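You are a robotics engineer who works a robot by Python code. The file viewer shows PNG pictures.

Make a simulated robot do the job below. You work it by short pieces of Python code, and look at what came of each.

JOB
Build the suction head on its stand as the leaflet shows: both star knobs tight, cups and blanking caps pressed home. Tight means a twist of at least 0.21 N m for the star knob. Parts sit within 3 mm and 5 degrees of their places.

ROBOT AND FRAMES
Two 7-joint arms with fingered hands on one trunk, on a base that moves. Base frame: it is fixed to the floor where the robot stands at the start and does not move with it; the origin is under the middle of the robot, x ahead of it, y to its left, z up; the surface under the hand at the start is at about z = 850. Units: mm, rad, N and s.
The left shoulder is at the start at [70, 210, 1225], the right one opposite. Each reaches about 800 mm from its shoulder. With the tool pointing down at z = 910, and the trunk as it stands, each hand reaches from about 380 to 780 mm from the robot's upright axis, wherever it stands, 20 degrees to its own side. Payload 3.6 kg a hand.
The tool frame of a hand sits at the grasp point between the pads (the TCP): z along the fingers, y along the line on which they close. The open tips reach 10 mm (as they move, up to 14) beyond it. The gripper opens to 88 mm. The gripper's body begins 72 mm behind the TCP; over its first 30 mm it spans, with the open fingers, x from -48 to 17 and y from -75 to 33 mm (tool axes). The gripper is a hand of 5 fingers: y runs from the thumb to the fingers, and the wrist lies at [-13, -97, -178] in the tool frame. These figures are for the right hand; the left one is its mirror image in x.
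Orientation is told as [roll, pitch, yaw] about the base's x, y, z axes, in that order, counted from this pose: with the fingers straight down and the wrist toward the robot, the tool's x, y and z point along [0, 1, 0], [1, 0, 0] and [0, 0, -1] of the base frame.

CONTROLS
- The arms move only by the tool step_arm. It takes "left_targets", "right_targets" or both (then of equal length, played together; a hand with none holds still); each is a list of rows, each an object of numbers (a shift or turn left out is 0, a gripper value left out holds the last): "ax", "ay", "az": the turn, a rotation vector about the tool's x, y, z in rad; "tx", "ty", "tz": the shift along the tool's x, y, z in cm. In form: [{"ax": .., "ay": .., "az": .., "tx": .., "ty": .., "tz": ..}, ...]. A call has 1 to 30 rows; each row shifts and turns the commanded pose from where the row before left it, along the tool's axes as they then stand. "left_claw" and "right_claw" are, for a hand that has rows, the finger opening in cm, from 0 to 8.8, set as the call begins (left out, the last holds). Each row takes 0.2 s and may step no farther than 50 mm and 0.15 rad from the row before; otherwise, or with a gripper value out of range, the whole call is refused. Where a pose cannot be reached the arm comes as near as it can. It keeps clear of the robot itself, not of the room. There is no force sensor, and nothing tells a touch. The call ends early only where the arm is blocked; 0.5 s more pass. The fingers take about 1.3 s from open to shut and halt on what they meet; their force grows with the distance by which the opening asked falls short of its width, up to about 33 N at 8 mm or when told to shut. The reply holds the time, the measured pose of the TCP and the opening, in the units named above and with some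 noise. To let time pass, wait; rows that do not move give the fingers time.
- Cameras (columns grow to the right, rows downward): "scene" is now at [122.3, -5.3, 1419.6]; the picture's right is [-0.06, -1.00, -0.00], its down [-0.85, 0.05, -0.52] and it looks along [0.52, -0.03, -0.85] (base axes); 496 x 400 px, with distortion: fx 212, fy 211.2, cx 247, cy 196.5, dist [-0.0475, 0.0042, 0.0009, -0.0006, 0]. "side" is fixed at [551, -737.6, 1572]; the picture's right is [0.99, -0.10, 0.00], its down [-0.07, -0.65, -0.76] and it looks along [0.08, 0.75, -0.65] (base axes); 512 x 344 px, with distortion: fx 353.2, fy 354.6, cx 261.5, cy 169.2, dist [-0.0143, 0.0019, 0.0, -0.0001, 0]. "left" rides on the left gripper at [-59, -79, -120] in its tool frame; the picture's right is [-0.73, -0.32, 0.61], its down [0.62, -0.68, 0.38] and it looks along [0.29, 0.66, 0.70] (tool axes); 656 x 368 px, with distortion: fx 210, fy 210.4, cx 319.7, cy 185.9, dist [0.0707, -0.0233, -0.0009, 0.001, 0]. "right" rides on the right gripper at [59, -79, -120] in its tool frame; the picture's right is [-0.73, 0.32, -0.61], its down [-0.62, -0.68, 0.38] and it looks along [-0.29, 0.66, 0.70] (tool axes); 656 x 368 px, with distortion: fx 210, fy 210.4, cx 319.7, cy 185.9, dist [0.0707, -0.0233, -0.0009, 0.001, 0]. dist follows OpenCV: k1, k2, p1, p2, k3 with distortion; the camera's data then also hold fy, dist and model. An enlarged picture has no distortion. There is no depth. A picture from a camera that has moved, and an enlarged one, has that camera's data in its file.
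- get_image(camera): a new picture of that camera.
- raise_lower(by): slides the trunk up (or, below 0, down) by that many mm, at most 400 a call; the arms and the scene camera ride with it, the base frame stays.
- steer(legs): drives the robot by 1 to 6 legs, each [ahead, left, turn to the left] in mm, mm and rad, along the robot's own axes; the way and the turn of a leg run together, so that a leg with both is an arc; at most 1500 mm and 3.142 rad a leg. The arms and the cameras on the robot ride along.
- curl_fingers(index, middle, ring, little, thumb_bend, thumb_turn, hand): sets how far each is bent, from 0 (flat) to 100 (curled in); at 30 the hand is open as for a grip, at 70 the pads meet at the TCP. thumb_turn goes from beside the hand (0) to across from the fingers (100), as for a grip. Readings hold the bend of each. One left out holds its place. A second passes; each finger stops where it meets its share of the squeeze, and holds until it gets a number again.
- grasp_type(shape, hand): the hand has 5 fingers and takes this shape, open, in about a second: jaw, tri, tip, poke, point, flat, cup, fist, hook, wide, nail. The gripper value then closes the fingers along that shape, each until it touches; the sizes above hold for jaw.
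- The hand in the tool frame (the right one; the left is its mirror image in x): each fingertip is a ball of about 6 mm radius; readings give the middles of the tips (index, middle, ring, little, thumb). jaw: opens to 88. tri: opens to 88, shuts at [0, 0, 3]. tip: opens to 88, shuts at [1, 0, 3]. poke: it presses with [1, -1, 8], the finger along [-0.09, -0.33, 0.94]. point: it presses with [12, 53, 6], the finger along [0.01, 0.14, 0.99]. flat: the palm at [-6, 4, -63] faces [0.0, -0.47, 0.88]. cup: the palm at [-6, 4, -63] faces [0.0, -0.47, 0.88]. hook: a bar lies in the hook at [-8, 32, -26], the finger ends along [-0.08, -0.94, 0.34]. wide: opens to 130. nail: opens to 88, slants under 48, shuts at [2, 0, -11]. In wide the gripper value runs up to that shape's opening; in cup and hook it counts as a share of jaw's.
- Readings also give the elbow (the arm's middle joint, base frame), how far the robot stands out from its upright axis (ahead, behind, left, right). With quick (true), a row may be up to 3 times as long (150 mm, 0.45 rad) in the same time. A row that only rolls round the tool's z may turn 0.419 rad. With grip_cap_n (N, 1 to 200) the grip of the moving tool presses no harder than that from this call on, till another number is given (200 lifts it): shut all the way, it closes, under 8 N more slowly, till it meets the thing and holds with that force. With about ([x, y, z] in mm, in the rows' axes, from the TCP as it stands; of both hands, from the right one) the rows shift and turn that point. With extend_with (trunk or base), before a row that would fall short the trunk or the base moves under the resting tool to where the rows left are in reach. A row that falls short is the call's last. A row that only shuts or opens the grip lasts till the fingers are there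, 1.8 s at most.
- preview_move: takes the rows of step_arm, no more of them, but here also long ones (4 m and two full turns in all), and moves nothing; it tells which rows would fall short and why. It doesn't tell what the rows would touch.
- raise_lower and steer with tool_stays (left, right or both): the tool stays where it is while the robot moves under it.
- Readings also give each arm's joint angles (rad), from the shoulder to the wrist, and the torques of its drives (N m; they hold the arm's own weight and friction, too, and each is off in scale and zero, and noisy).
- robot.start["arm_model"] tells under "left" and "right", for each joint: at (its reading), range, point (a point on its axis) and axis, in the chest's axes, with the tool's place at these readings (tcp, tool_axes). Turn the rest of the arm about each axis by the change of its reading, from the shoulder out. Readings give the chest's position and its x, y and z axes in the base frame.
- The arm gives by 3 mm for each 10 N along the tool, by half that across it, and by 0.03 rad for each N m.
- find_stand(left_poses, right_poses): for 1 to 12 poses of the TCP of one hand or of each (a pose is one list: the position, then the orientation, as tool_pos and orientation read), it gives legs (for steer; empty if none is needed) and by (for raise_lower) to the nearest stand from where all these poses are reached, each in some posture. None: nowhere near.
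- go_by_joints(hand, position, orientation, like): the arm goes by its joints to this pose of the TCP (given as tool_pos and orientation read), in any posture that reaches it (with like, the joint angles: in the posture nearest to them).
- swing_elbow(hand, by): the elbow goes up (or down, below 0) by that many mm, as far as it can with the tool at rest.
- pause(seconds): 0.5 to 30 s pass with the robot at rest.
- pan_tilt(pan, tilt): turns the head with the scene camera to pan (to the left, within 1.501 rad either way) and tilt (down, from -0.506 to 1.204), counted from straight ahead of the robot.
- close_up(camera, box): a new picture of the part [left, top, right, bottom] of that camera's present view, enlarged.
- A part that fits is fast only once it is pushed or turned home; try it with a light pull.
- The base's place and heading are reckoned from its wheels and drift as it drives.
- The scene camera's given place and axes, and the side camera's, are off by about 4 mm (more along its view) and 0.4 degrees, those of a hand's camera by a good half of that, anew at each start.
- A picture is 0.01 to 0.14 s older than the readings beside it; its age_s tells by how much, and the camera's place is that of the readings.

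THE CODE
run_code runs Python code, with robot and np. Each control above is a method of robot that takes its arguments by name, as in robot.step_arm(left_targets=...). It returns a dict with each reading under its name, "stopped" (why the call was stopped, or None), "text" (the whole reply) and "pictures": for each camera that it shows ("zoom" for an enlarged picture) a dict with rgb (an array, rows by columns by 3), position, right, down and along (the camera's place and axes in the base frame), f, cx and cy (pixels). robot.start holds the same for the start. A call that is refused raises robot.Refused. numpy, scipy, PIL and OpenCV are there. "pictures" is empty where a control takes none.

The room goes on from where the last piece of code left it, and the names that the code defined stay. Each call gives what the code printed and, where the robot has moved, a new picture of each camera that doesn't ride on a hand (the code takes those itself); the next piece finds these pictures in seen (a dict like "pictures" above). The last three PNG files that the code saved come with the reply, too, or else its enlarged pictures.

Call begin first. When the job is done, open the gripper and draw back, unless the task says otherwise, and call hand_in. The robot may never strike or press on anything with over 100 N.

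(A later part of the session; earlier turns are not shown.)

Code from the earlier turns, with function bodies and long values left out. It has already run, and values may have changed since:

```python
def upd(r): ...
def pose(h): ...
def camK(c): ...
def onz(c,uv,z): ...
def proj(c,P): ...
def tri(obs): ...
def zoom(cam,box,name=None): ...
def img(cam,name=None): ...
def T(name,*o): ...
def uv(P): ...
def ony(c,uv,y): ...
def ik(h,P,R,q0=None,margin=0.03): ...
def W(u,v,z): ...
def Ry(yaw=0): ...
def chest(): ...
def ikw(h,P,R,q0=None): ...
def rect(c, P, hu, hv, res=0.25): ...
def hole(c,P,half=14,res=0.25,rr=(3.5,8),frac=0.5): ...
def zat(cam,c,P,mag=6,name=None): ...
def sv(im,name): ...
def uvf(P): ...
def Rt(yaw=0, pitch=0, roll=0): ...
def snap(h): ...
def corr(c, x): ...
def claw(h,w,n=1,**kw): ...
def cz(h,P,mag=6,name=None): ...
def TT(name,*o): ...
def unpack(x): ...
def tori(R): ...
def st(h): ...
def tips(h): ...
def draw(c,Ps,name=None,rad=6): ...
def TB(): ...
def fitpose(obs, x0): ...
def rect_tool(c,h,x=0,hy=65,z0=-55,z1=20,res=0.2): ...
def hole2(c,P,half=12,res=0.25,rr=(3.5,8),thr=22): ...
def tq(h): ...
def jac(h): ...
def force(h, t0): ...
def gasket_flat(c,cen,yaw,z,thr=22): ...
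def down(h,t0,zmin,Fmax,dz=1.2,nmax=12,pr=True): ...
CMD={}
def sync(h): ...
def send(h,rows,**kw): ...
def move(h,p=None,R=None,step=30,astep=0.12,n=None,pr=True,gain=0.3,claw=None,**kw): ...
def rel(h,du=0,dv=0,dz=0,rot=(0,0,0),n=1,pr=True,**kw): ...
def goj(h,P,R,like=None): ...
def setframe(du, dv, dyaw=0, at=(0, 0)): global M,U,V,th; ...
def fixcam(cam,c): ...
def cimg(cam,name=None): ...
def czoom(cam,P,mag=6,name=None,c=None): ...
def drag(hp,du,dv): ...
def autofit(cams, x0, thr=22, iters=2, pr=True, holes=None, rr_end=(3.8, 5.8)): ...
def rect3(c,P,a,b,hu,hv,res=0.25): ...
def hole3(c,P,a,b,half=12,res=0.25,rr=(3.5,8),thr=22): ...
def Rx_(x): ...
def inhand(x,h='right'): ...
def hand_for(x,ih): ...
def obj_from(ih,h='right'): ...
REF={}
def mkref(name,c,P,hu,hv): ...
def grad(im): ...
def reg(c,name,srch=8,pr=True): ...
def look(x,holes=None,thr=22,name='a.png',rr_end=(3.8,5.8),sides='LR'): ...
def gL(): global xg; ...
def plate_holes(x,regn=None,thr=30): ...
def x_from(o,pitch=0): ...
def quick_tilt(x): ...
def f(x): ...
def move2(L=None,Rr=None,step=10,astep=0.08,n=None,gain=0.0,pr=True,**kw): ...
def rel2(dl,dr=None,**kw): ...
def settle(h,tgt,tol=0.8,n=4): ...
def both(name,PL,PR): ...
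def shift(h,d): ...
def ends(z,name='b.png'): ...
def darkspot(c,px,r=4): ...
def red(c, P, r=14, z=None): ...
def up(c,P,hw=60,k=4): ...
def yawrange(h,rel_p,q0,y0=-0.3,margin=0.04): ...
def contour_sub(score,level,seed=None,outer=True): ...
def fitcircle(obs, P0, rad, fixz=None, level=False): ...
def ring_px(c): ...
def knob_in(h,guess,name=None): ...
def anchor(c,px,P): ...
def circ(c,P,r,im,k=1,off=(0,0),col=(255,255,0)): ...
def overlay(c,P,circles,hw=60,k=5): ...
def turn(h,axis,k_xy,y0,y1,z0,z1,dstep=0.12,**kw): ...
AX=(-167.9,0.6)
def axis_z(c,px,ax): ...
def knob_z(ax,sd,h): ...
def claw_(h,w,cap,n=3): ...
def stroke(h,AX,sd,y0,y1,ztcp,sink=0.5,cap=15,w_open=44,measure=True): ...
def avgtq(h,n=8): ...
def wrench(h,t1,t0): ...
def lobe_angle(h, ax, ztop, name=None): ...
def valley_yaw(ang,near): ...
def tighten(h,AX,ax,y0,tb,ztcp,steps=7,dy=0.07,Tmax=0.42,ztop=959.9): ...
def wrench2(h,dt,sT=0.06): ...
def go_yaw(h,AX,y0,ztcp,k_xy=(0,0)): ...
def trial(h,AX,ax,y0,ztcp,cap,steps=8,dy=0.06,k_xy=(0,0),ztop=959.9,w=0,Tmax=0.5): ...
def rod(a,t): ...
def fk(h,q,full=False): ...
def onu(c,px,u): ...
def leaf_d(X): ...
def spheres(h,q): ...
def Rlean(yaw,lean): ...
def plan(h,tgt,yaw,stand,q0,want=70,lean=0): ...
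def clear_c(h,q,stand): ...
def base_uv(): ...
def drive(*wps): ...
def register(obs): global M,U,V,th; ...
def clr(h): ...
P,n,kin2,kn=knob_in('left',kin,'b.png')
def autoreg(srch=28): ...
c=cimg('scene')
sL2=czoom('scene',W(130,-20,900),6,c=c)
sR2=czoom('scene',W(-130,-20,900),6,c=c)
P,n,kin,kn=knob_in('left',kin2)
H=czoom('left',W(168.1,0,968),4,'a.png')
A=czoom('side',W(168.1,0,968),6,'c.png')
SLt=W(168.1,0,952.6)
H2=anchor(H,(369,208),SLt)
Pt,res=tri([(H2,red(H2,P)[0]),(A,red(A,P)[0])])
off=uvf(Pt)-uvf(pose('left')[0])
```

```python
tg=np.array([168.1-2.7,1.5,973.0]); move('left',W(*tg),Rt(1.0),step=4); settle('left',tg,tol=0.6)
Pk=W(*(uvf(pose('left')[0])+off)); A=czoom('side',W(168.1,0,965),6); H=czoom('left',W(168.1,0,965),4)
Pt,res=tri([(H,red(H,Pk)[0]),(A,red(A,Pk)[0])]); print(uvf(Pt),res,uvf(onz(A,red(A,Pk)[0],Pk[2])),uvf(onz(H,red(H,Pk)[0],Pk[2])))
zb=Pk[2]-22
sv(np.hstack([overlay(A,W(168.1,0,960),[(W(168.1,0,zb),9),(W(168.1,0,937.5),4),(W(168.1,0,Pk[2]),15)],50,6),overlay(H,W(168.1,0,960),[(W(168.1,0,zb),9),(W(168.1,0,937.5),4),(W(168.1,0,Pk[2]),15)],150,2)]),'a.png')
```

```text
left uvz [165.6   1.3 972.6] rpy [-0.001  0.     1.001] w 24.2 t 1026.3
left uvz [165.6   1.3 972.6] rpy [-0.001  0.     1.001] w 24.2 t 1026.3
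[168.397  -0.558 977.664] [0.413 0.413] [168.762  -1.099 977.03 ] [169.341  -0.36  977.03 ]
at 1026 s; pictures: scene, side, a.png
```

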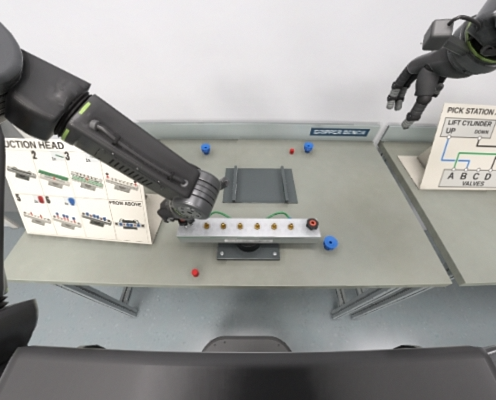

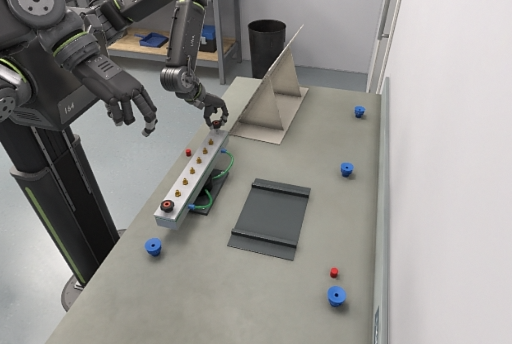

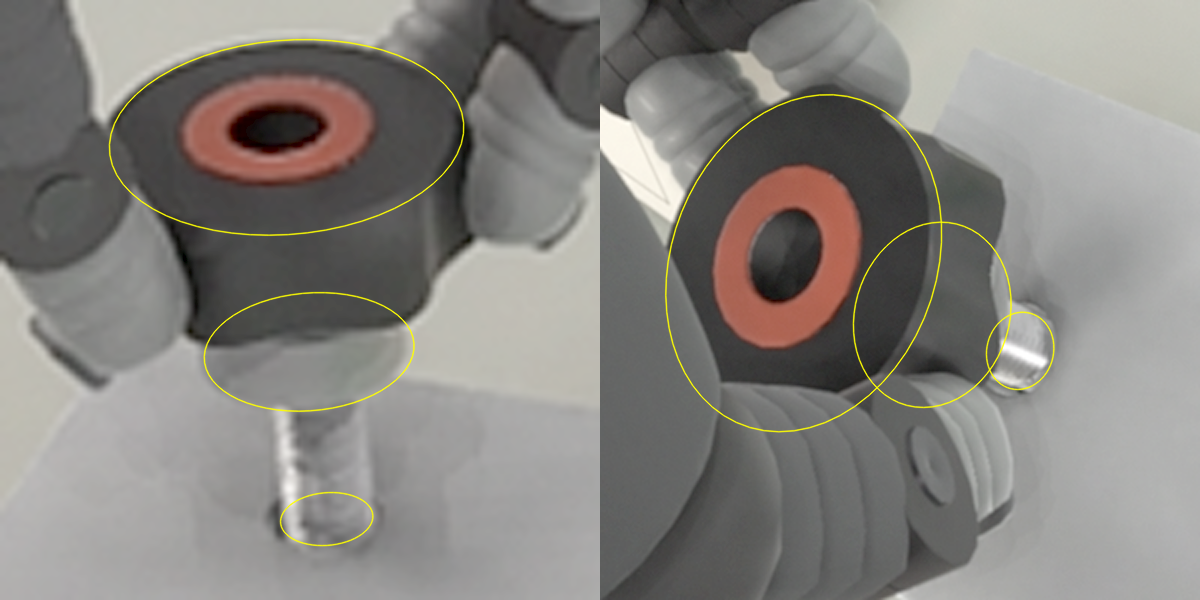

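```python
rel('left',dv=0.3,dz=-1,n=2,pr=False); t0=tq('left'); F=down('left',t0,957,4.5,dz=1.2,nmax=16)
print(knob_z((168.1,0),'L','left')); czoom('side',W(168.1,0,955),6,'a.png');
```

```text
[165.    1.2 971.1] [-0.004  0.     1.004] F [-0.3 -1.   1.4] w 23.8
    [165.8   2.5 970.1] [-0.004  0.     1.004] F [-0.5 -1.4  2.5] w 23.8
    [164.3   2.1 969. ] [-0.004  0.     1.004] F [0.9 0.2 0.2] w 23.8
    [166.1   1.  967.3] [-0.005  0.     1.002] F [ 0.3 -0.8  0.5] w 23.8
    [166.1   1.4 966.8] [-0.005  0.     1.002] F [-0.4 -0.4  1.6] w 23.8
    [164.7   2.3 965.7] [-0.002  0.     1.004] F [ 0.4 -0.4  2.1] w 23.8
    [164.8   2.2 965.2] [-0.004  0.     1.002] F [-0.  -1.1  1.6] w 23.8
    [166.1   1.8 964.1] [-0.004  0.     1.003] F [ 0.5  0.2 -0.6] w 23.8
    [165.1   1.4 962.1] [-0.002  0.     1.003] F [ 1.6 -0.1  0.5] w 23.8
    [165.8   1.4 961.1] [-0.002  0.     1.003] F [ 0.7  1.1 -0.4] w 23.8
    [166.    1.2 960.7] [-0.004 -0.002  1.003] F [ 0.9 -0.6  4.3] w 23.9
    [165.9   1.2 960.6] [-0.004 -0.002  1.003] F [2.  0.2 4. ] w 23.9
    [166.9   1.8 958.9] [-0.004 -0.002  1.003] F [2.2 0.5 5.5] w 24.0
{'side': (964.91, 0.13), 'left': (967.11, 0.98)}
at 1036 s; pictures: scene, side, a.png
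```

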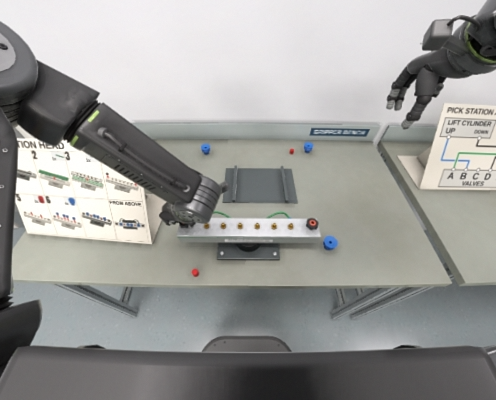

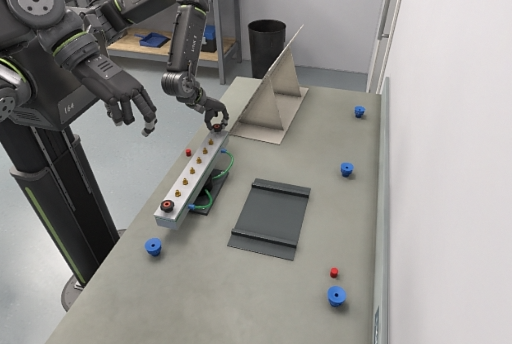

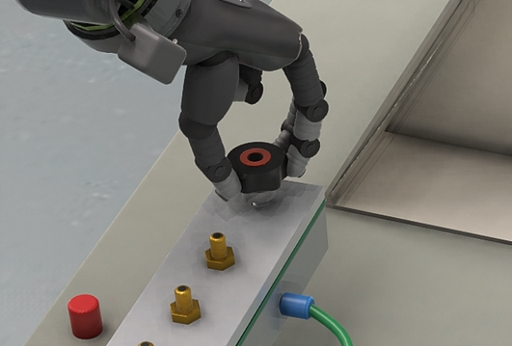

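```python
zc=uvf(CMD['left'][0])[2]; print(uvf(CMD['left'][0]))
pm,Rm_=pose('left'); kxy=(Rm_.T@(W(168.3,0,0)-CMD['left'][0]*[1,1,0]))[:2]; print(kxy)
ok=turn('left',(168.3,0),kxy,1.0,-1.094,zc,zc-0.5); st('left'); clr('left'); print(knob_z((168.1,0),'L','left'))
ims=[czoom('left',W(168.1,0,958),6)['rgb'][:,130:530]]
if ok:
  for i in range(4):
    ok=stroke('left',(168.1,0),'L',1.0,-1.094,960.3-0.42*i); ims.append(czoom('left',W(168.1,0,958),6)['rgb'][:,130:530])
    if not ok: break
sv(np.hstack(ims),'a.png')
```

```text
[165.47   1.73 956.28]
[2.98  1.456]
left uvz [167.9  -2.1 958.8] rpy [ 0.004 -0.001 -1.095] w 25.0 t 1039.6
  clearance 66 17 elbow [ 462. -182. 1296.] [2.105, 0.99, -2.541, 2.19, 1.539, -0.346, -0.04]
{'scene': (965.28, 0.32), 'left': (965.6, 0.71)}
knob {'side': (964.51, 0.09), 'left': (966.18, 0.14)} tcp [167.2   0.2 960.3] -> [169.7   1.5 960.1] [-0.004 -0.003 -1.102] w 23.7 tips x [-8.4  7.9 -0.7]
knob {'side': (964.09, 0.1), 'left': (964.22, 0.2)} tcp [168.2  -0.  959.6] -> [169.1   0.1 957.8] [ 0.004 -0.001 -1.095] w 25.3 tips x [-6.6  7.7 -0.4]
knob {'side': (963.72, 0.08), 'left': (966.42, 0.82)} tcp [167.6  -0.1 958.3] -> [169.1  -0.6 957.9] [ 0.    -0.003 -1.098] w 25.4 tips x [-7.2  7.1  0.5]
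knob {'side': (963.31, 0.08), 'left': (964.22, 0.24)} tcp [169.4  -0.4 957.8] -> [169.7   0.1 957.9] [ 0.002 -0.002 -1.09 ] w 24.9 tips x [-8.1  7.6  0.6]
at 1093 s; pictures: scene, side, a.png
```

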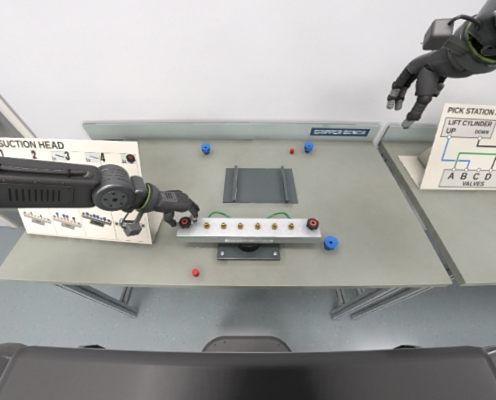

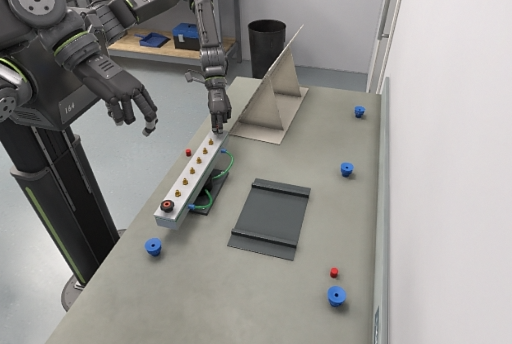

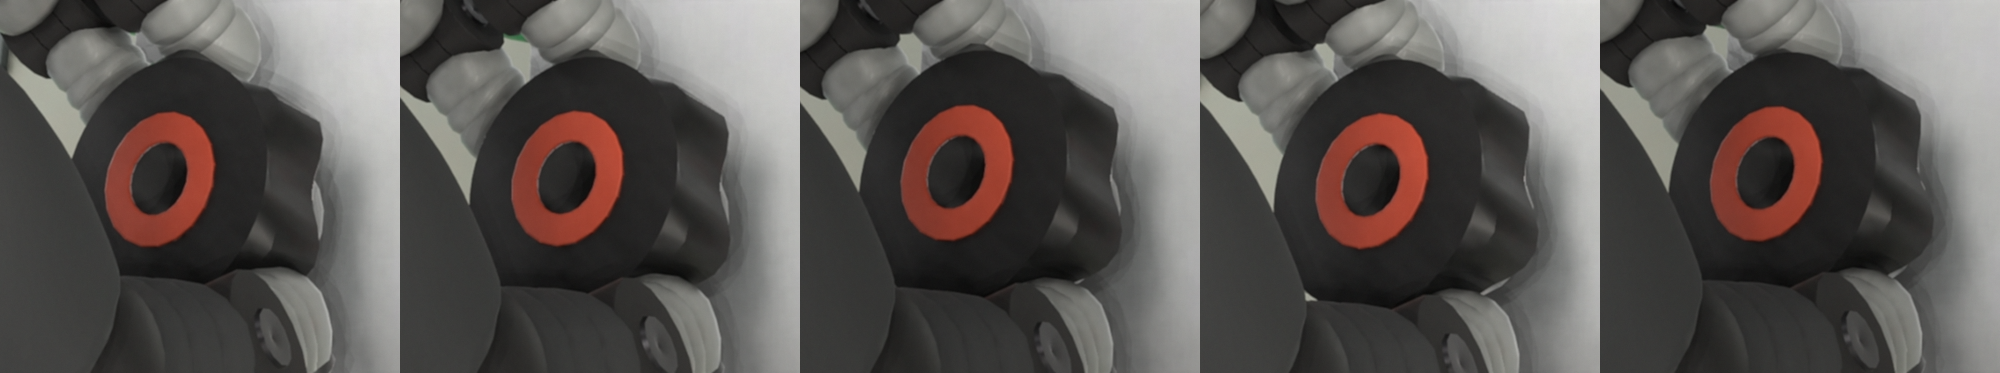

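```python
ims=[]; y0=1.1
for i in range(7):
    ok=stroke('left',(168.1,0),'L',y0,y0-2.094-0.05,958.8-0.42*i); ims.append(czoom('left',W(168.1,0,957),6)['rgb'][::2,130:530:2])
    if not ok: break
sv(np.hstack(ims),'a.png'); print(knob_z((168.1,0),'L','left'))
```

```text
knob {'side': (962.88, 0.12), 'left': (963.55, 1.15)} tcp [167.7   0.1 958.6] -> [168.3   1.6 958.7] [ 0.    -0.002 -1.049] w 24.1 tips x [-8.2  7.6  0.5]
knob {'side': (962.47, 0.12), 'left': (963.33, 0.25)} tcp [167.8   1.3 957. ] -> [168.2   0.1 957.3] [ 0.006 -0.001 -1.045] w 22.0 tips x [-6.7  8.3  0.6]
knob {'side': (962.03, 0.12), 'left': (962.77, 1.09)} tcp [167.3  -0.4 956.6] -> [168.6   1.5 956.8] [-0.006  0.004 -1.041] w 27.6 tips x [-8.   7.3  0.3]
knob {'side': (961.61, 0.08), 'left': (960.44, 0.44)} tcp [167.7  -1.4 956.7] -> [170.    1.6 957.5] [ 0.003 -0.011 -1.041] w 23.4 tips x [-7.3  6.6  0.2]
knob {'side': (961.18, 0.12), 'left': (962.73, 0.2)} tcp [168.8   0.5 956.4] -> [167.3  -0.5 956.3] [ 0.001 -0.006 -1.048] w 24.3 tips x [-6.5  7.7  0.9]
knob {'side': (960.76, 0.14), 'left': (961.22, 0.25)} tcp [168.1   0.2 957.1] -> [168.6   1.4 957. ] [ 0.005  0.004 -1.048] w 24.9 tips x [-6.6  7.   0.5]
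knob {'side': (960.34, 0.14), 'left': (959.91, 0.03)} tcp [167.2   0.4 956.9] -> [167.4  -0.6 956.9] [-0.002 -0.008 -1.044] w 23.6 tips x [-7.8  8.4 -0.8]
{'scene': (960.72, 0.24), 'left': (961.42, 0.69)}
at 1193 s; pictures: scene, side, a.png
```

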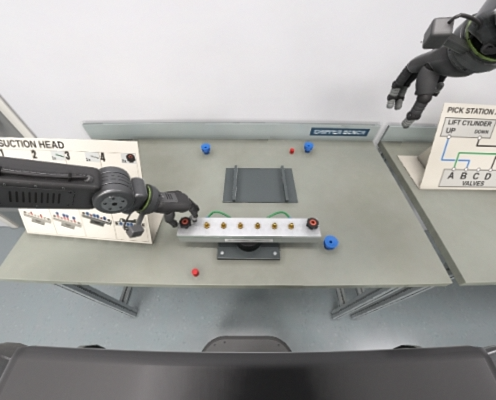

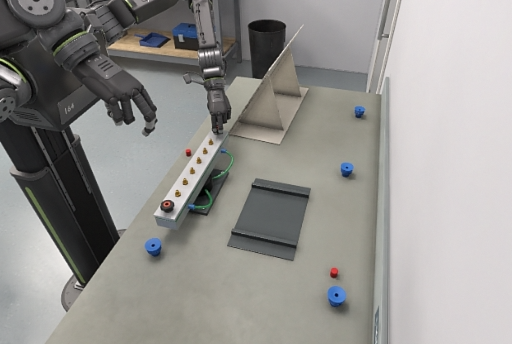

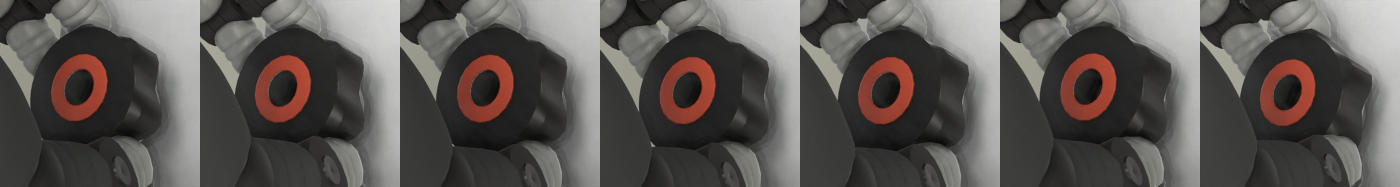

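```python
claw_('left',46,30); go_yaw('left',(168.1,0),0.5,956)
print('L',knob_z((168.1,0),'L','left'))
A=czoom('side',W(-168.1,0,955),6); print('R',axis_z(A,red(A,W(-168.1,0,960),r=8)[0],(-168.1,0)))
a=lobe_angle('left',(168.1,0),959.9,'a.png'); print(a)
a=trial('left',(168.1,0),(168.1,0),valley_yaw(a[0],0.3),955.8,22,steps=8,dy=0.08,Tmax=0.42); lobe_angle('left',(168.1,0),959.9,'b.png')
```

```text
L {'side': (960.07, 0.06), 'left': (959.28, 0.02)}
R (np.float64(960.62), 0.18)
(0.371, 1.26)
0.08 F(tool) [-0.  -0.2  1.1] Tz 0.081 dJ7 -0.02 w 22.5 tips x [-7.2  9.2 -1. ]
0.16 F(tool) [-3.  2.  3.] Tz 0.048 dJ7 -0.09 w 22.1 tips x [-7.2  6.7  0.2]
0.24 F(tool) [-1.7  2.8  1.1] Tz 0.059 dJ7 -0.09 w 22.4 tips x [-7.2  6.7 -0.5]
0.32 F(tool) [1.9 5.6 2.9] Tz 0.069 dJ7 -0.02 w 22.4 tips x [-7.2  6.7 -1.3]
0.4 F(tool) [ 0.4  0.9 -0.8] Tz 0.035 dJ7 -0.02 w 22.4 tips x [-7.2  6.7 -0.5]
0.48 F(tool) [-0.   0.7  1.5] Tz 0.076 dJ7 -0.05 w 22.4 tips x [-7.2  6.7 -0.5]
0.56 F(tool) [ 1.8 -0.9  2.1] Tz 0.11 dJ7 -0.01 w 22.4 tips x [-7.2  6.7 -0.5]
0.64 F(tool) [ 1.9 -1.5 -1.4] Tz 0.04 dJ7 0.03 w 22.4 tips x [-7.2  6.7 -0.5]
lobes (0.406, 1.33) -> (-0.272, 0.94)
at 1253 s; pictures: scene, side, a.png, b.png
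```

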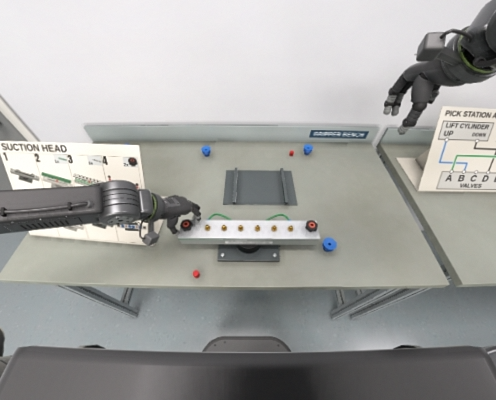

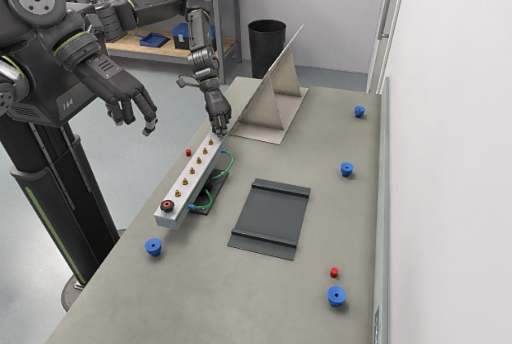

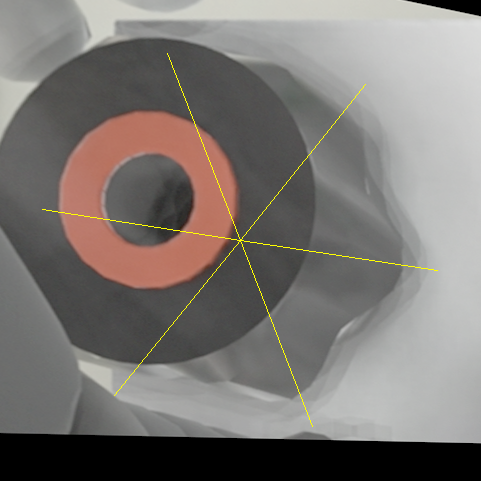

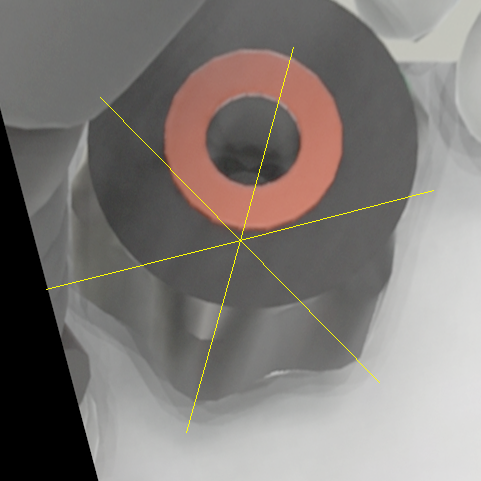

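```python
st('left'); st('right')
```

```text
left uvz [167.4  -0.2 955.1] rpy [ 0.001  0.001 -0.793] w 45.7 t 1252.6
right uvz [-258.2   42.  1251.8] rpy [-0.    -0.002 -0.115] w 45.6 t 1252.6
at 1253 s; pictures: none, as the robot has not moved
```

```python
AXL=(168.1,0)
a=lobe_angle('left',AXL,959.9); print(a)
y0=valley_yaw(a[0],0.3); print(y0)
a=trial('left',AXL,AXL,y0,955.8,24,steps=8,dy=0.08)
print(knob_z(AXL,'L','left'))
```

```text
(-0.271, 0.96)
0.2525987755982988
0.08 F(tool) [-2.2  3.   2.4] Tz -0.001 dJ7 -0.1 w 20.5 tips x [-6.3  8.5 -0.1]
0.16 F(tool) [-2.7 -0.5  1. ] Tz 0.133 dJ7 -0.16 w 20.5 tips x [-6.3  8.5 -0.1]
0.24 F(tool) [-1.8  1.6  0.1] Tz 0.137 dJ7 -0.19 w 20.5 tips x [-6.3  4.8  2.7]
0.32 F(tool) [-0.8  0.6  1.9] Tz 0.083 dJ7 -0.07 w 20.9 tips x [-6.3  4.6 -0.6]
0.4 F(tool) [-0.   1.3 -0.2] Tz 0.094 dJ7 -0.1 w 20.2 tips x [-8.1  7.8 -0.7]
0.48 F(tool) [-0.4 -0.2  1.3] Tz 0.187 dJ7 -0.16 w 20.2 tips x [-8.1  7.8 -0.1]
0.56 F(tool) [-3.2  1.2  2.5] Tz 0.214 dJ7 -0.26 w 20.2 tips x [-8.1  7.8 -0.1]
0.64 F(tool) [-3.4  0.7  1.6] Tz 0.186 dJ7 -0.24 w 20.2 tips x [-8.1  7.8  0.6]
lobes (-0.282, 0.83) -> (0.223, 1.04)
{'scene': (960.91, 0.3), 'left': (961.96, 0.79)}
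at 1303 s; pictures: scene, side, 2279_zoom.png, 2281_zoom.png, 2283_zoom.png
```

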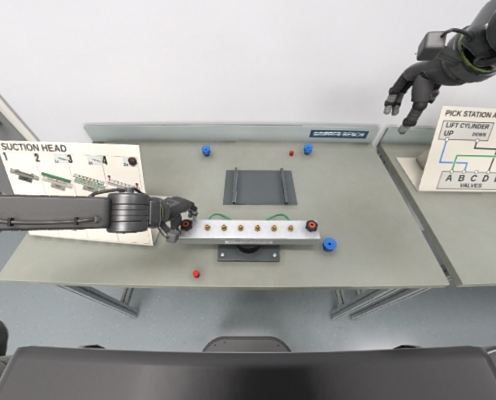

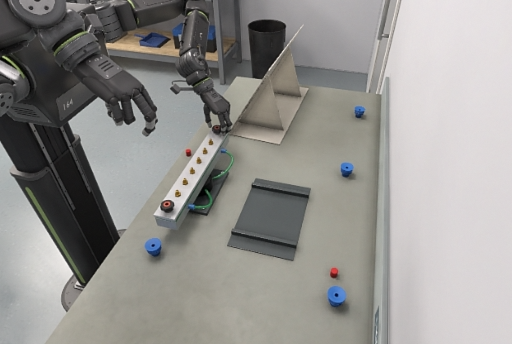

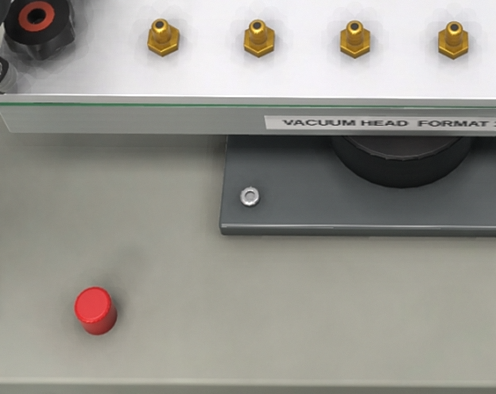

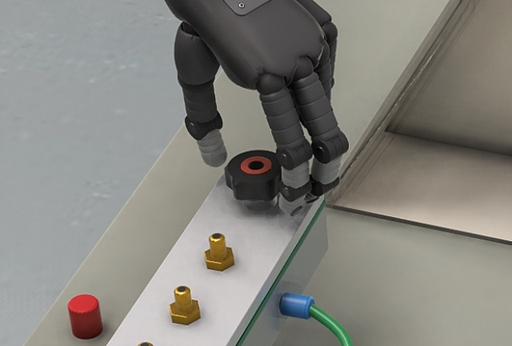

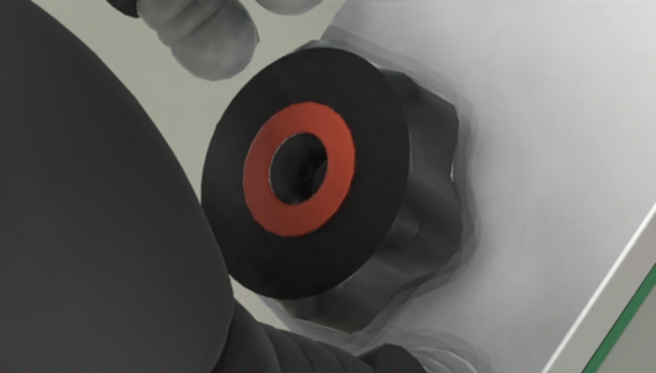

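```python
y0=valley_yaw(a[0],0.3); print(y0)
a=trial('left',AXL,AXL,y0,955.8,24,steps=8,dy=0.07)
```

```text
0.7465987755982988
0.07 F(tool) [-1.3  0.1 -0.1] Tz 0.188 dJ7 -0.2 w 22.0 tips x [-6.9  8.2 -1.3]
0.14 F(tool) [-1.   0.3 -1. ] Tz 0.169 dJ7 -0.17 w 22.0 tips x [-7.7  8.2  0.6]
0.21 F(tool) [-2.   1.8 -1.7] Tz 0.196 dJ7 -0.27 w 22.4 tips x [-7.7  8.2  0.2]
0.28 F(tool) [-0.2  0.2 -0.9] Tz 0.203 dJ7 -0.19 w 21.3 tips x [-5.6  7.6 -1.4]
0.35 F(tool) [ 1.7  0.5 -1.6] Tz 0.201 dJ7 -0.13 w 21.3 tips x [-5.6  7.6 -1.4]
0.42 F(tool) [ 1.1  0.1 -0.9] Tz 0.272 dJ7 -0.2 w 21.6 tips x [-7.4  7.6  0.1]
0.49 F(tool) [-1.  -1.   1.7] Tz 0.315 dJ7 -0.24 w 21.6 tips x [-7.4  7.6  0.1]
0.56 F(tool) [ 1.3  0.3 -0.9] Tz 0.362 dJ7 -0.26 w 21.8 tips x [-7.4  7.6  0.1]
lobes (0.225, 0.88) -> (-0.2, 1.1)
at 1356 s; pictures: scene, side, 2325_zoom.png, 2361_zoom.png
```

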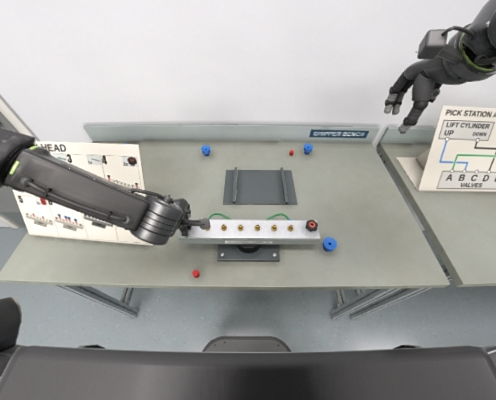

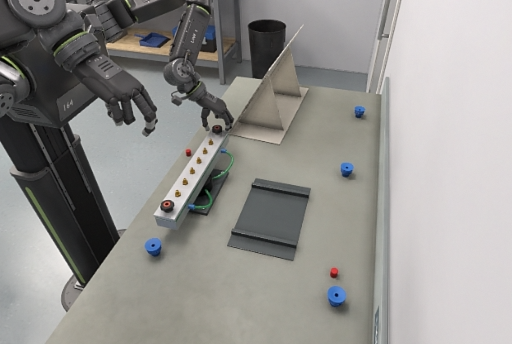

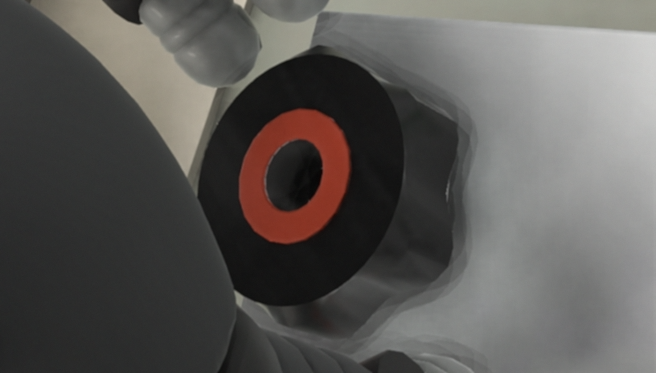

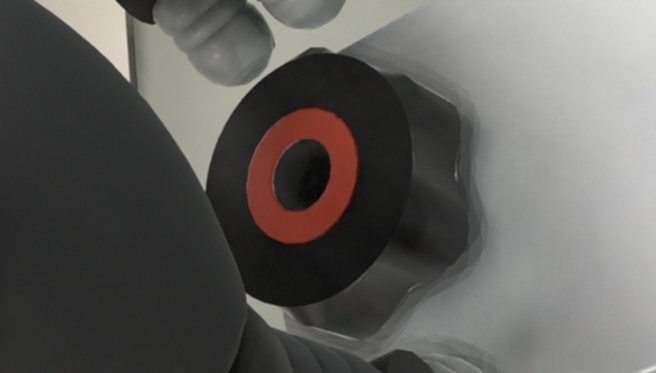

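```python
y0=valley_yaw(a[0],0.3); print(y0)
a=trial('left',AXL,AXL,y0,955.8,24,steps=6,dy=0.06,Tmax=0.45)
```

```text
0.3235987755982988
0.06 F(tool) [ 3.5 -0.2 -0.6] Tz 0.073 dJ7 0.07 w 21.2 tips x [-7.2  8.4 -0.8]
0.12 F(tool) [2.2 2.9 1.1] Tz 0.167 dJ7 -0.09 w 20.7 tips x [-6.9  7.5 -0.2]
0.18 F(tool) [2.6 3.4 1.1] Tz 0.31 dJ7 -0.2 w 20.7 tips x [-5.8  7.5  0.1]
0.24 F(tool) [3.3 0.  0.3] Tz 0.35 dJ7 -0.18 w 20.6 tips x [-5.8  7.5  0.1]
0.3 F(tool) [ 3.4  3.5 -0.8] Tz 0.308 dJ7 -0.18 w 20.6 tips x [-8.4  6.9  2.7]
0.36 F(tool) [ 5.5  2.1 -1.6] Tz 0.289 dJ7 -0.1 w 20.6 tips x [-8.4  6.9 -0.7]
lobes (-0.246, 0.9) -> (-0.442, 1.31)
at 1392 s; pictures: scene, side, 2392_zoom.png, 2420_zoom.png
```

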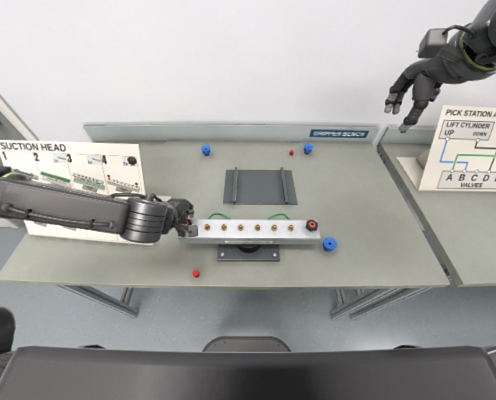

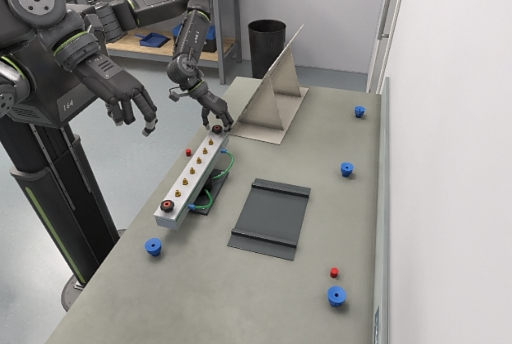

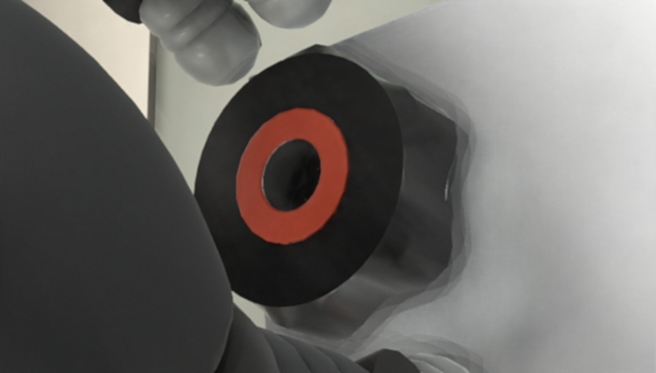

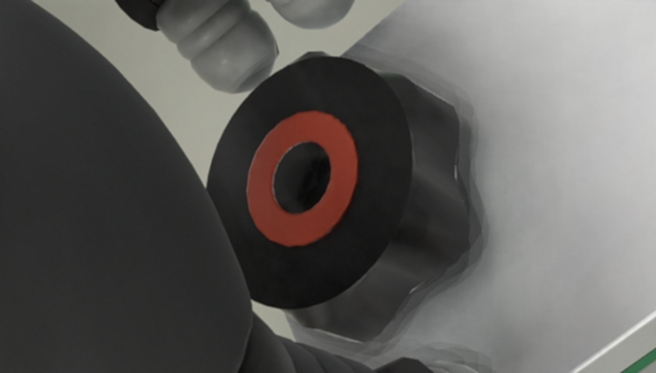

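```python
y0=valley_yaw(a[0],0.3); print(y0)
a=trial('left',AXL,AXL,y0,955.8,24,steps=7,dy=0.06,Tmax=0.45)
```

```text
0.08159877559829881
0.06 F(tool) [2.8 1.  1.1] Tz 0.193 dJ7 -0.08 w 21.0 tips x [-8.2  9.3  0.4]
0.12 F(tool) [3.1 2.5 1.2] Tz 0.164 dJ7 -0.05 w 20.7 tips x [-7.   7.8 -1. ]
0.18 F(tool) [4.  2.2 1.1] Tz 0.346 dJ7 -0.17 w 20.8 tips x [-7.   7.8 -0.8]
0.24 F(tool) [2.3 2.  0.9] Tz 0.351 dJ7 -0.22 w 21.0 tips x [-7.   7.8 -0.8]
0.3 F(tool) [2.3 1.3 0.3] Tz 0.406 dJ7 -0.26 w 21.0 tips x [-7.   7.8  1.5]
0.36 F(tool) [3.6 2.6 0.7] Tz 0.418 dJ7 -0.25 w 20.7 tips x [-8.3  7.8  1.2]
0.42 F(tool) [5.  1.6 1. ] Tz 0.379 dJ7 -0.16 w 20.5 tips x [-8.3  7.8 -0.2]
lobes (-0.407, 1.07) -> (0.376, 1.06)
at 1433 s; pictures: scene, side, 2455_zoom.png, 2487_zoom.png
```

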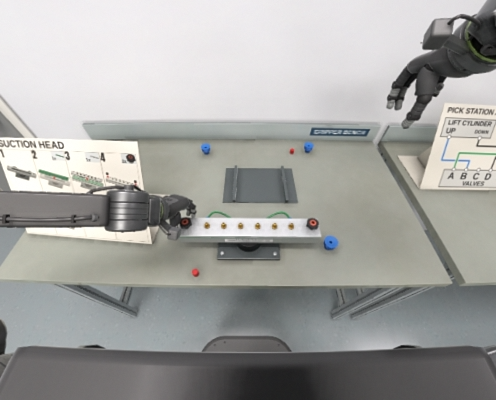

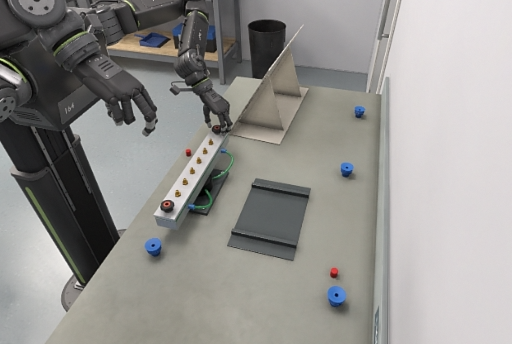

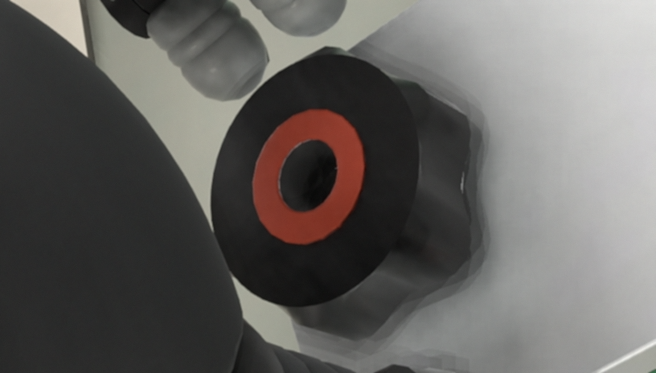

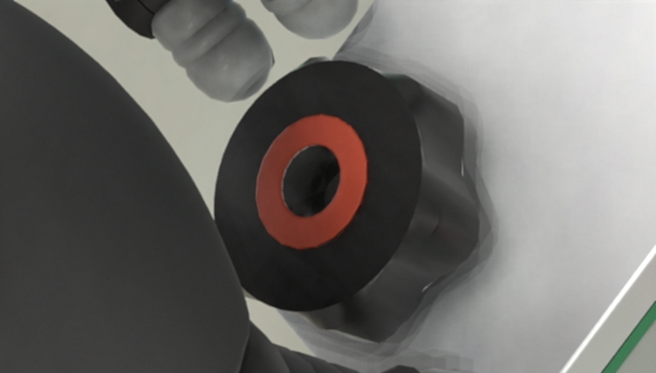

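```python
sync('left'); rel('left',dz=40,n=3)
move('left',W(150,-60,1060),Rt(0.0))
autoreg()
sync('right')
move('right',W(-168.1,0,1040),Rt(0.0))
move('right',W(-168.1,0,985),Rt(0.0))
AXR=(-168.1,0)
print(lobe_angle('right',AXR,960,'la'))
print(knob_z(AXR,'R','right'))
```

```text
left uvz [168.   -0.9 996.8] rpy [-0.004  0.007 -0.337] w 46.2 t 1434.0
!! ['left hand out of reach, approached as far as the arm can: row 2 (row 2: joint 4 at its end (1 is at the shoulder); short by 32.0 mm and 0.105 rad)']
left uvz [ 161.4  -18.2 1017.1] rpy [-0.006  0.006 -0.228] w 46.2 t 1435.0
reg LN 0.15 -0.08 q 0.98
reg RN 0.19 0.22 q 0.98
shift [0.2 0.2] -0.002 res [ 0.  0. -0. -0.]
reg LN -0.05 0.01 q 0.98
reg RN -0.13 -0.18 q 0.97
shift [-0.1 -0.1] 0.0013 res [-0. -0.  0.  0.]
right uvz [-169.8    1.2 1039.8] rpy [-0.001  0.    -0.002] w 45.6 t 1437.8
right uvz [-168.3    1.4  985.3] rpy [-0.003  0.    -0.004] w 45.6 t 1438.7
Traceback (most recent call last):
  File "code147", line 8, in <module>
    print(lobe_angle('right',AXR,960,'la'))
          ~~~~~~~~~~^^^^^^^^^^^^^^^^^^^^^^
  File "code118", line 15, in lobe_angle
    sv(im,name)
    ~~^^^^^^^^^
  File "code16", line 32, in sv
    def sv(im,name): Image.fromarray(im).save(name)
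                     ~~~~~~~~~~~~~~~~~~~~~~~~^^^^^^
ValueError: unknown file extension:
at 1439 s; pictures: scene, side, 2495_zoom.png, 2496_zoom.png, 2500_zoom.png
```

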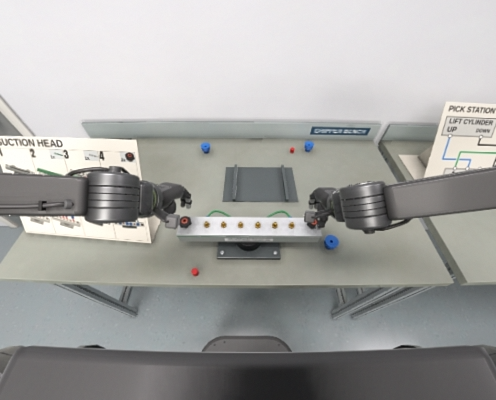

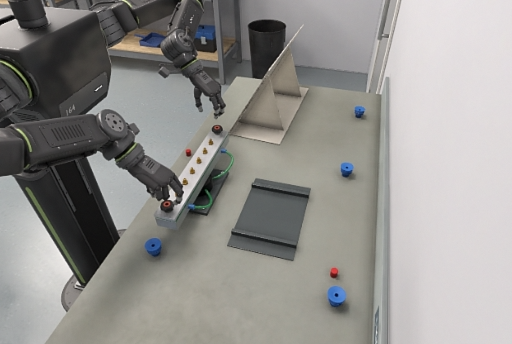

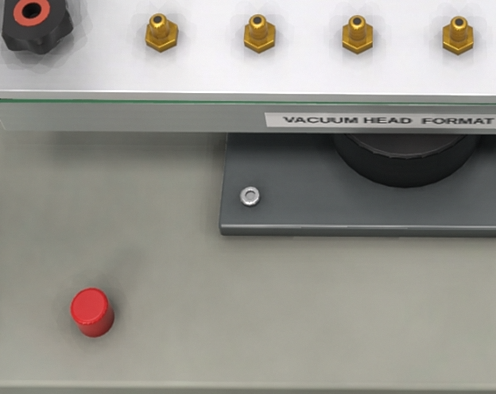

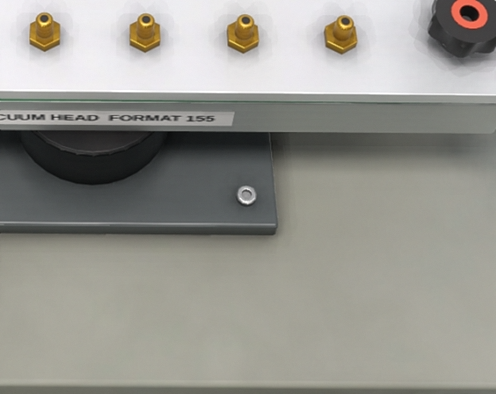

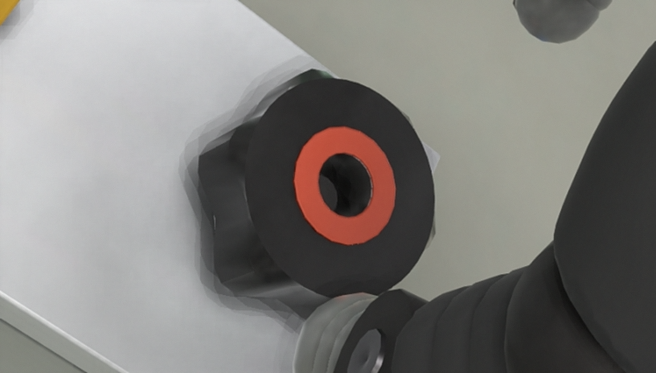

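```python
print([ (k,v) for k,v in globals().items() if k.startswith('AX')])
a=lobe_angle('right',AXR,960); print(a)
print(knob_z(AXR,'R','right'))
y0=valley_yaw(a[0],0.1); print(y0)
go_yaw('right',AXR,y0,975); st('right')
t0=tq('right')
go_yaw('right',AXR,y0,955.8); st('right')
c=cimg('right','r.png')
```

```text
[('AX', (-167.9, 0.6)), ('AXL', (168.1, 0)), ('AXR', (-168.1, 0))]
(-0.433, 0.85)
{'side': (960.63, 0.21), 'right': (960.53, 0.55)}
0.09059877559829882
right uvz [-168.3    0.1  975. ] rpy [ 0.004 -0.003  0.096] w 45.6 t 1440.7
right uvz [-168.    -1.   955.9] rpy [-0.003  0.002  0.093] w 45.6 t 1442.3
at 1442 s; pictures: scene, side, r.png
```

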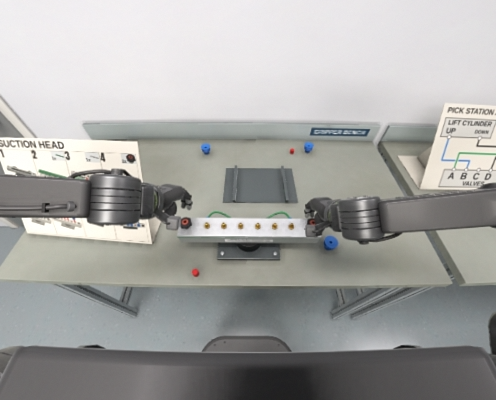

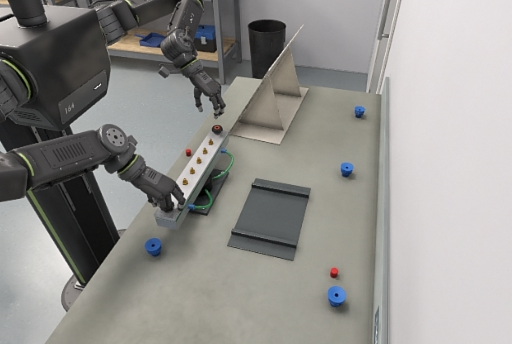

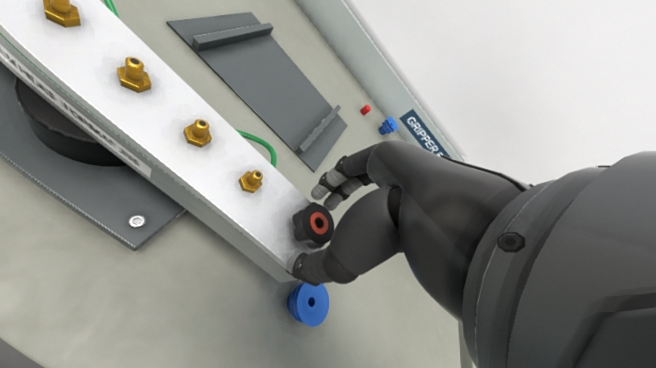

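```python
a=trial('right',AX,AXR,y0,955.8,24,steps=7,dy=0.06,Tmax=0.45,ztop=960)
```

```text
0.06 F(tool) [ 0.6 -1.1  1.8] Tz 0.098 dJ7 0.09 w 20.4 tips x [ 7.8 -8.1 -0.1]
0.12 F(tool) [ 1.4 -0.4  1. ] Tz 0.208 dJ7 0.14 w 20.6 tips x [ 7.8 -8.1 -0.9]
0.18 F(tool) [ 1.2 -0.3  1.4] Tz 0.321 dJ7 0.24 w 20.3 tips x [ 7.5 -8.5 -1.1]
0.24 F(tool) [-1.3 -0.1  1.6] Tz 0.35 dJ7 0.34 w 20.2 tips x [ 6.9 -8.5 -0.3]
0.3 F(tool) [-0.6  0.8  2.1] Tz 0.395 dJ7 0.34 w 20.3 tips x [ 6.9 -8.5 -0.3]
0.36 F(tool) [ 1.4 18.9  2.2] Tz 0.049 dJ7 -0.18 w 5.8 tips x [10.2 -9.3 15.3]
0.42 F(tool) [ 3.  18.1  2.3] Tz 0.085 dJ7 -0.2 w 4.2 tips x [ 9.  -8.6 15.2]
lobes (-0.382, 1.27) -> (-0.407, 1.25)
at 1484 s; pictures: scene, side, 2554_zoom.png, 2586_zoom.png
```

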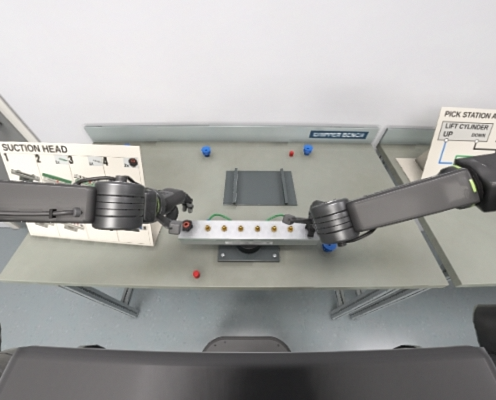

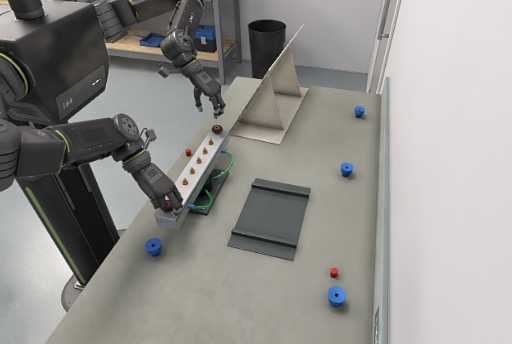

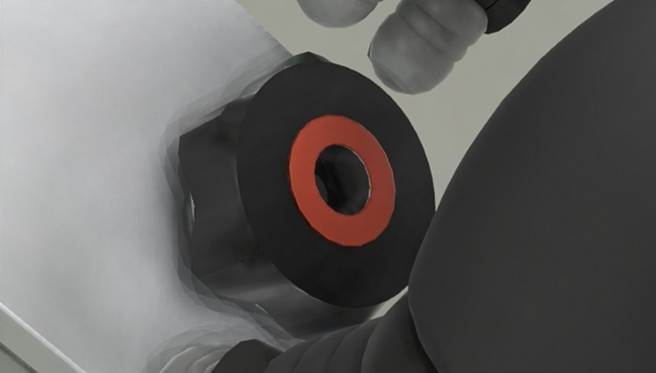

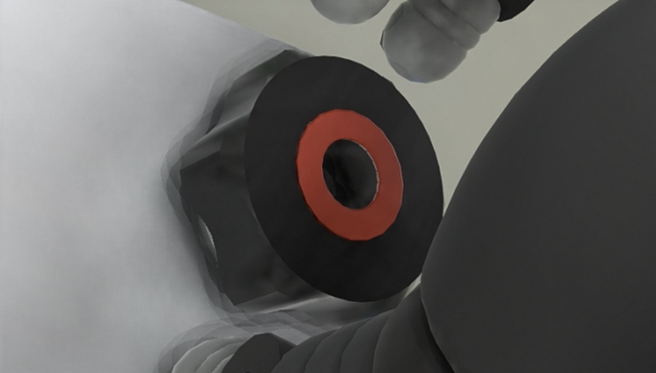

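```python
sync('right'); rel('right',dz=45,n=3)
move('right',W(-200,20,1020),Rt(0.0))
sync('left'); move('left',W(168.1,0,990),Rt(0.2))
a=lobe_angle('left',AXL,959.9); print(a)
y0=valley_yaw(a[0],0.6); print(y0)
go_yaw('left',AXL,y0,975); go_yaw('left',AXL,y0,955.8); st('left')
a=lobe_angle('left',AXL,959.9); print(a); y0=valley_yaw(a[0],0.6)
a=trial('left',AXL,AXL,y0,955.8,24,steps=6,dy=0.055,Tmax=0.45)
```

```text
right uvz [-166.9    0.8 1000.5] rpy [-0.003  0.002 -0.334] w 46.6 t 1484.9
right uvz [-197.7   19.5 1021.7] rpy [-0.004 -0.008 -0.   ] w 46.6 t 1486.5
left uvz [167.8   0.9 990.9] rpy [ 0.005 -0.005  0.204] w 46.2 t 1487.9
(0.454, 0.65)
0.9775987755982989
left uvz [167.1  -0.8 955.8] rpy [ 0.002 -0.001  0.973] w 46.2 t 1493.3
(0.422, 0.84)
0.06 F(tool) [ 5.5 -1.8 -3. ] Tz 0.201 dJ7 0.03 w 21.8 tips x [-8.9  8.  -0.3]
0.11 F(tool) [ 4.3 -2.4 -0. ] Tz 0.347 dJ7 -0.09 w 21.6 tips x [-8.9  8.  -0.3]
0.17 F(tool) [ 5.3 -2.7 -3.8] Tz 0.434 dJ7 -0.14 w 21.8 tips x [-8.8  9.9 -0.3]
0.22 F(tool) [ 3.4 -2.5 -1.9] Tz 0.403 dJ7 -0.18 w 22.0 tips x [-6.7  8.2  1.4]
0.28 F(tool) [ 1.5 -2.8  1.3] Tz 0.528 dJ7 -0.31 w 22.3 tips x [-6.7  8.2  1.4]
lobes (0.424, 0.79) -> (0.242, 0.97)
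at 1528 s; pictures: scene, side, 2599_zoom.png, 2631_zoom.png, 2655_zoom.png
```

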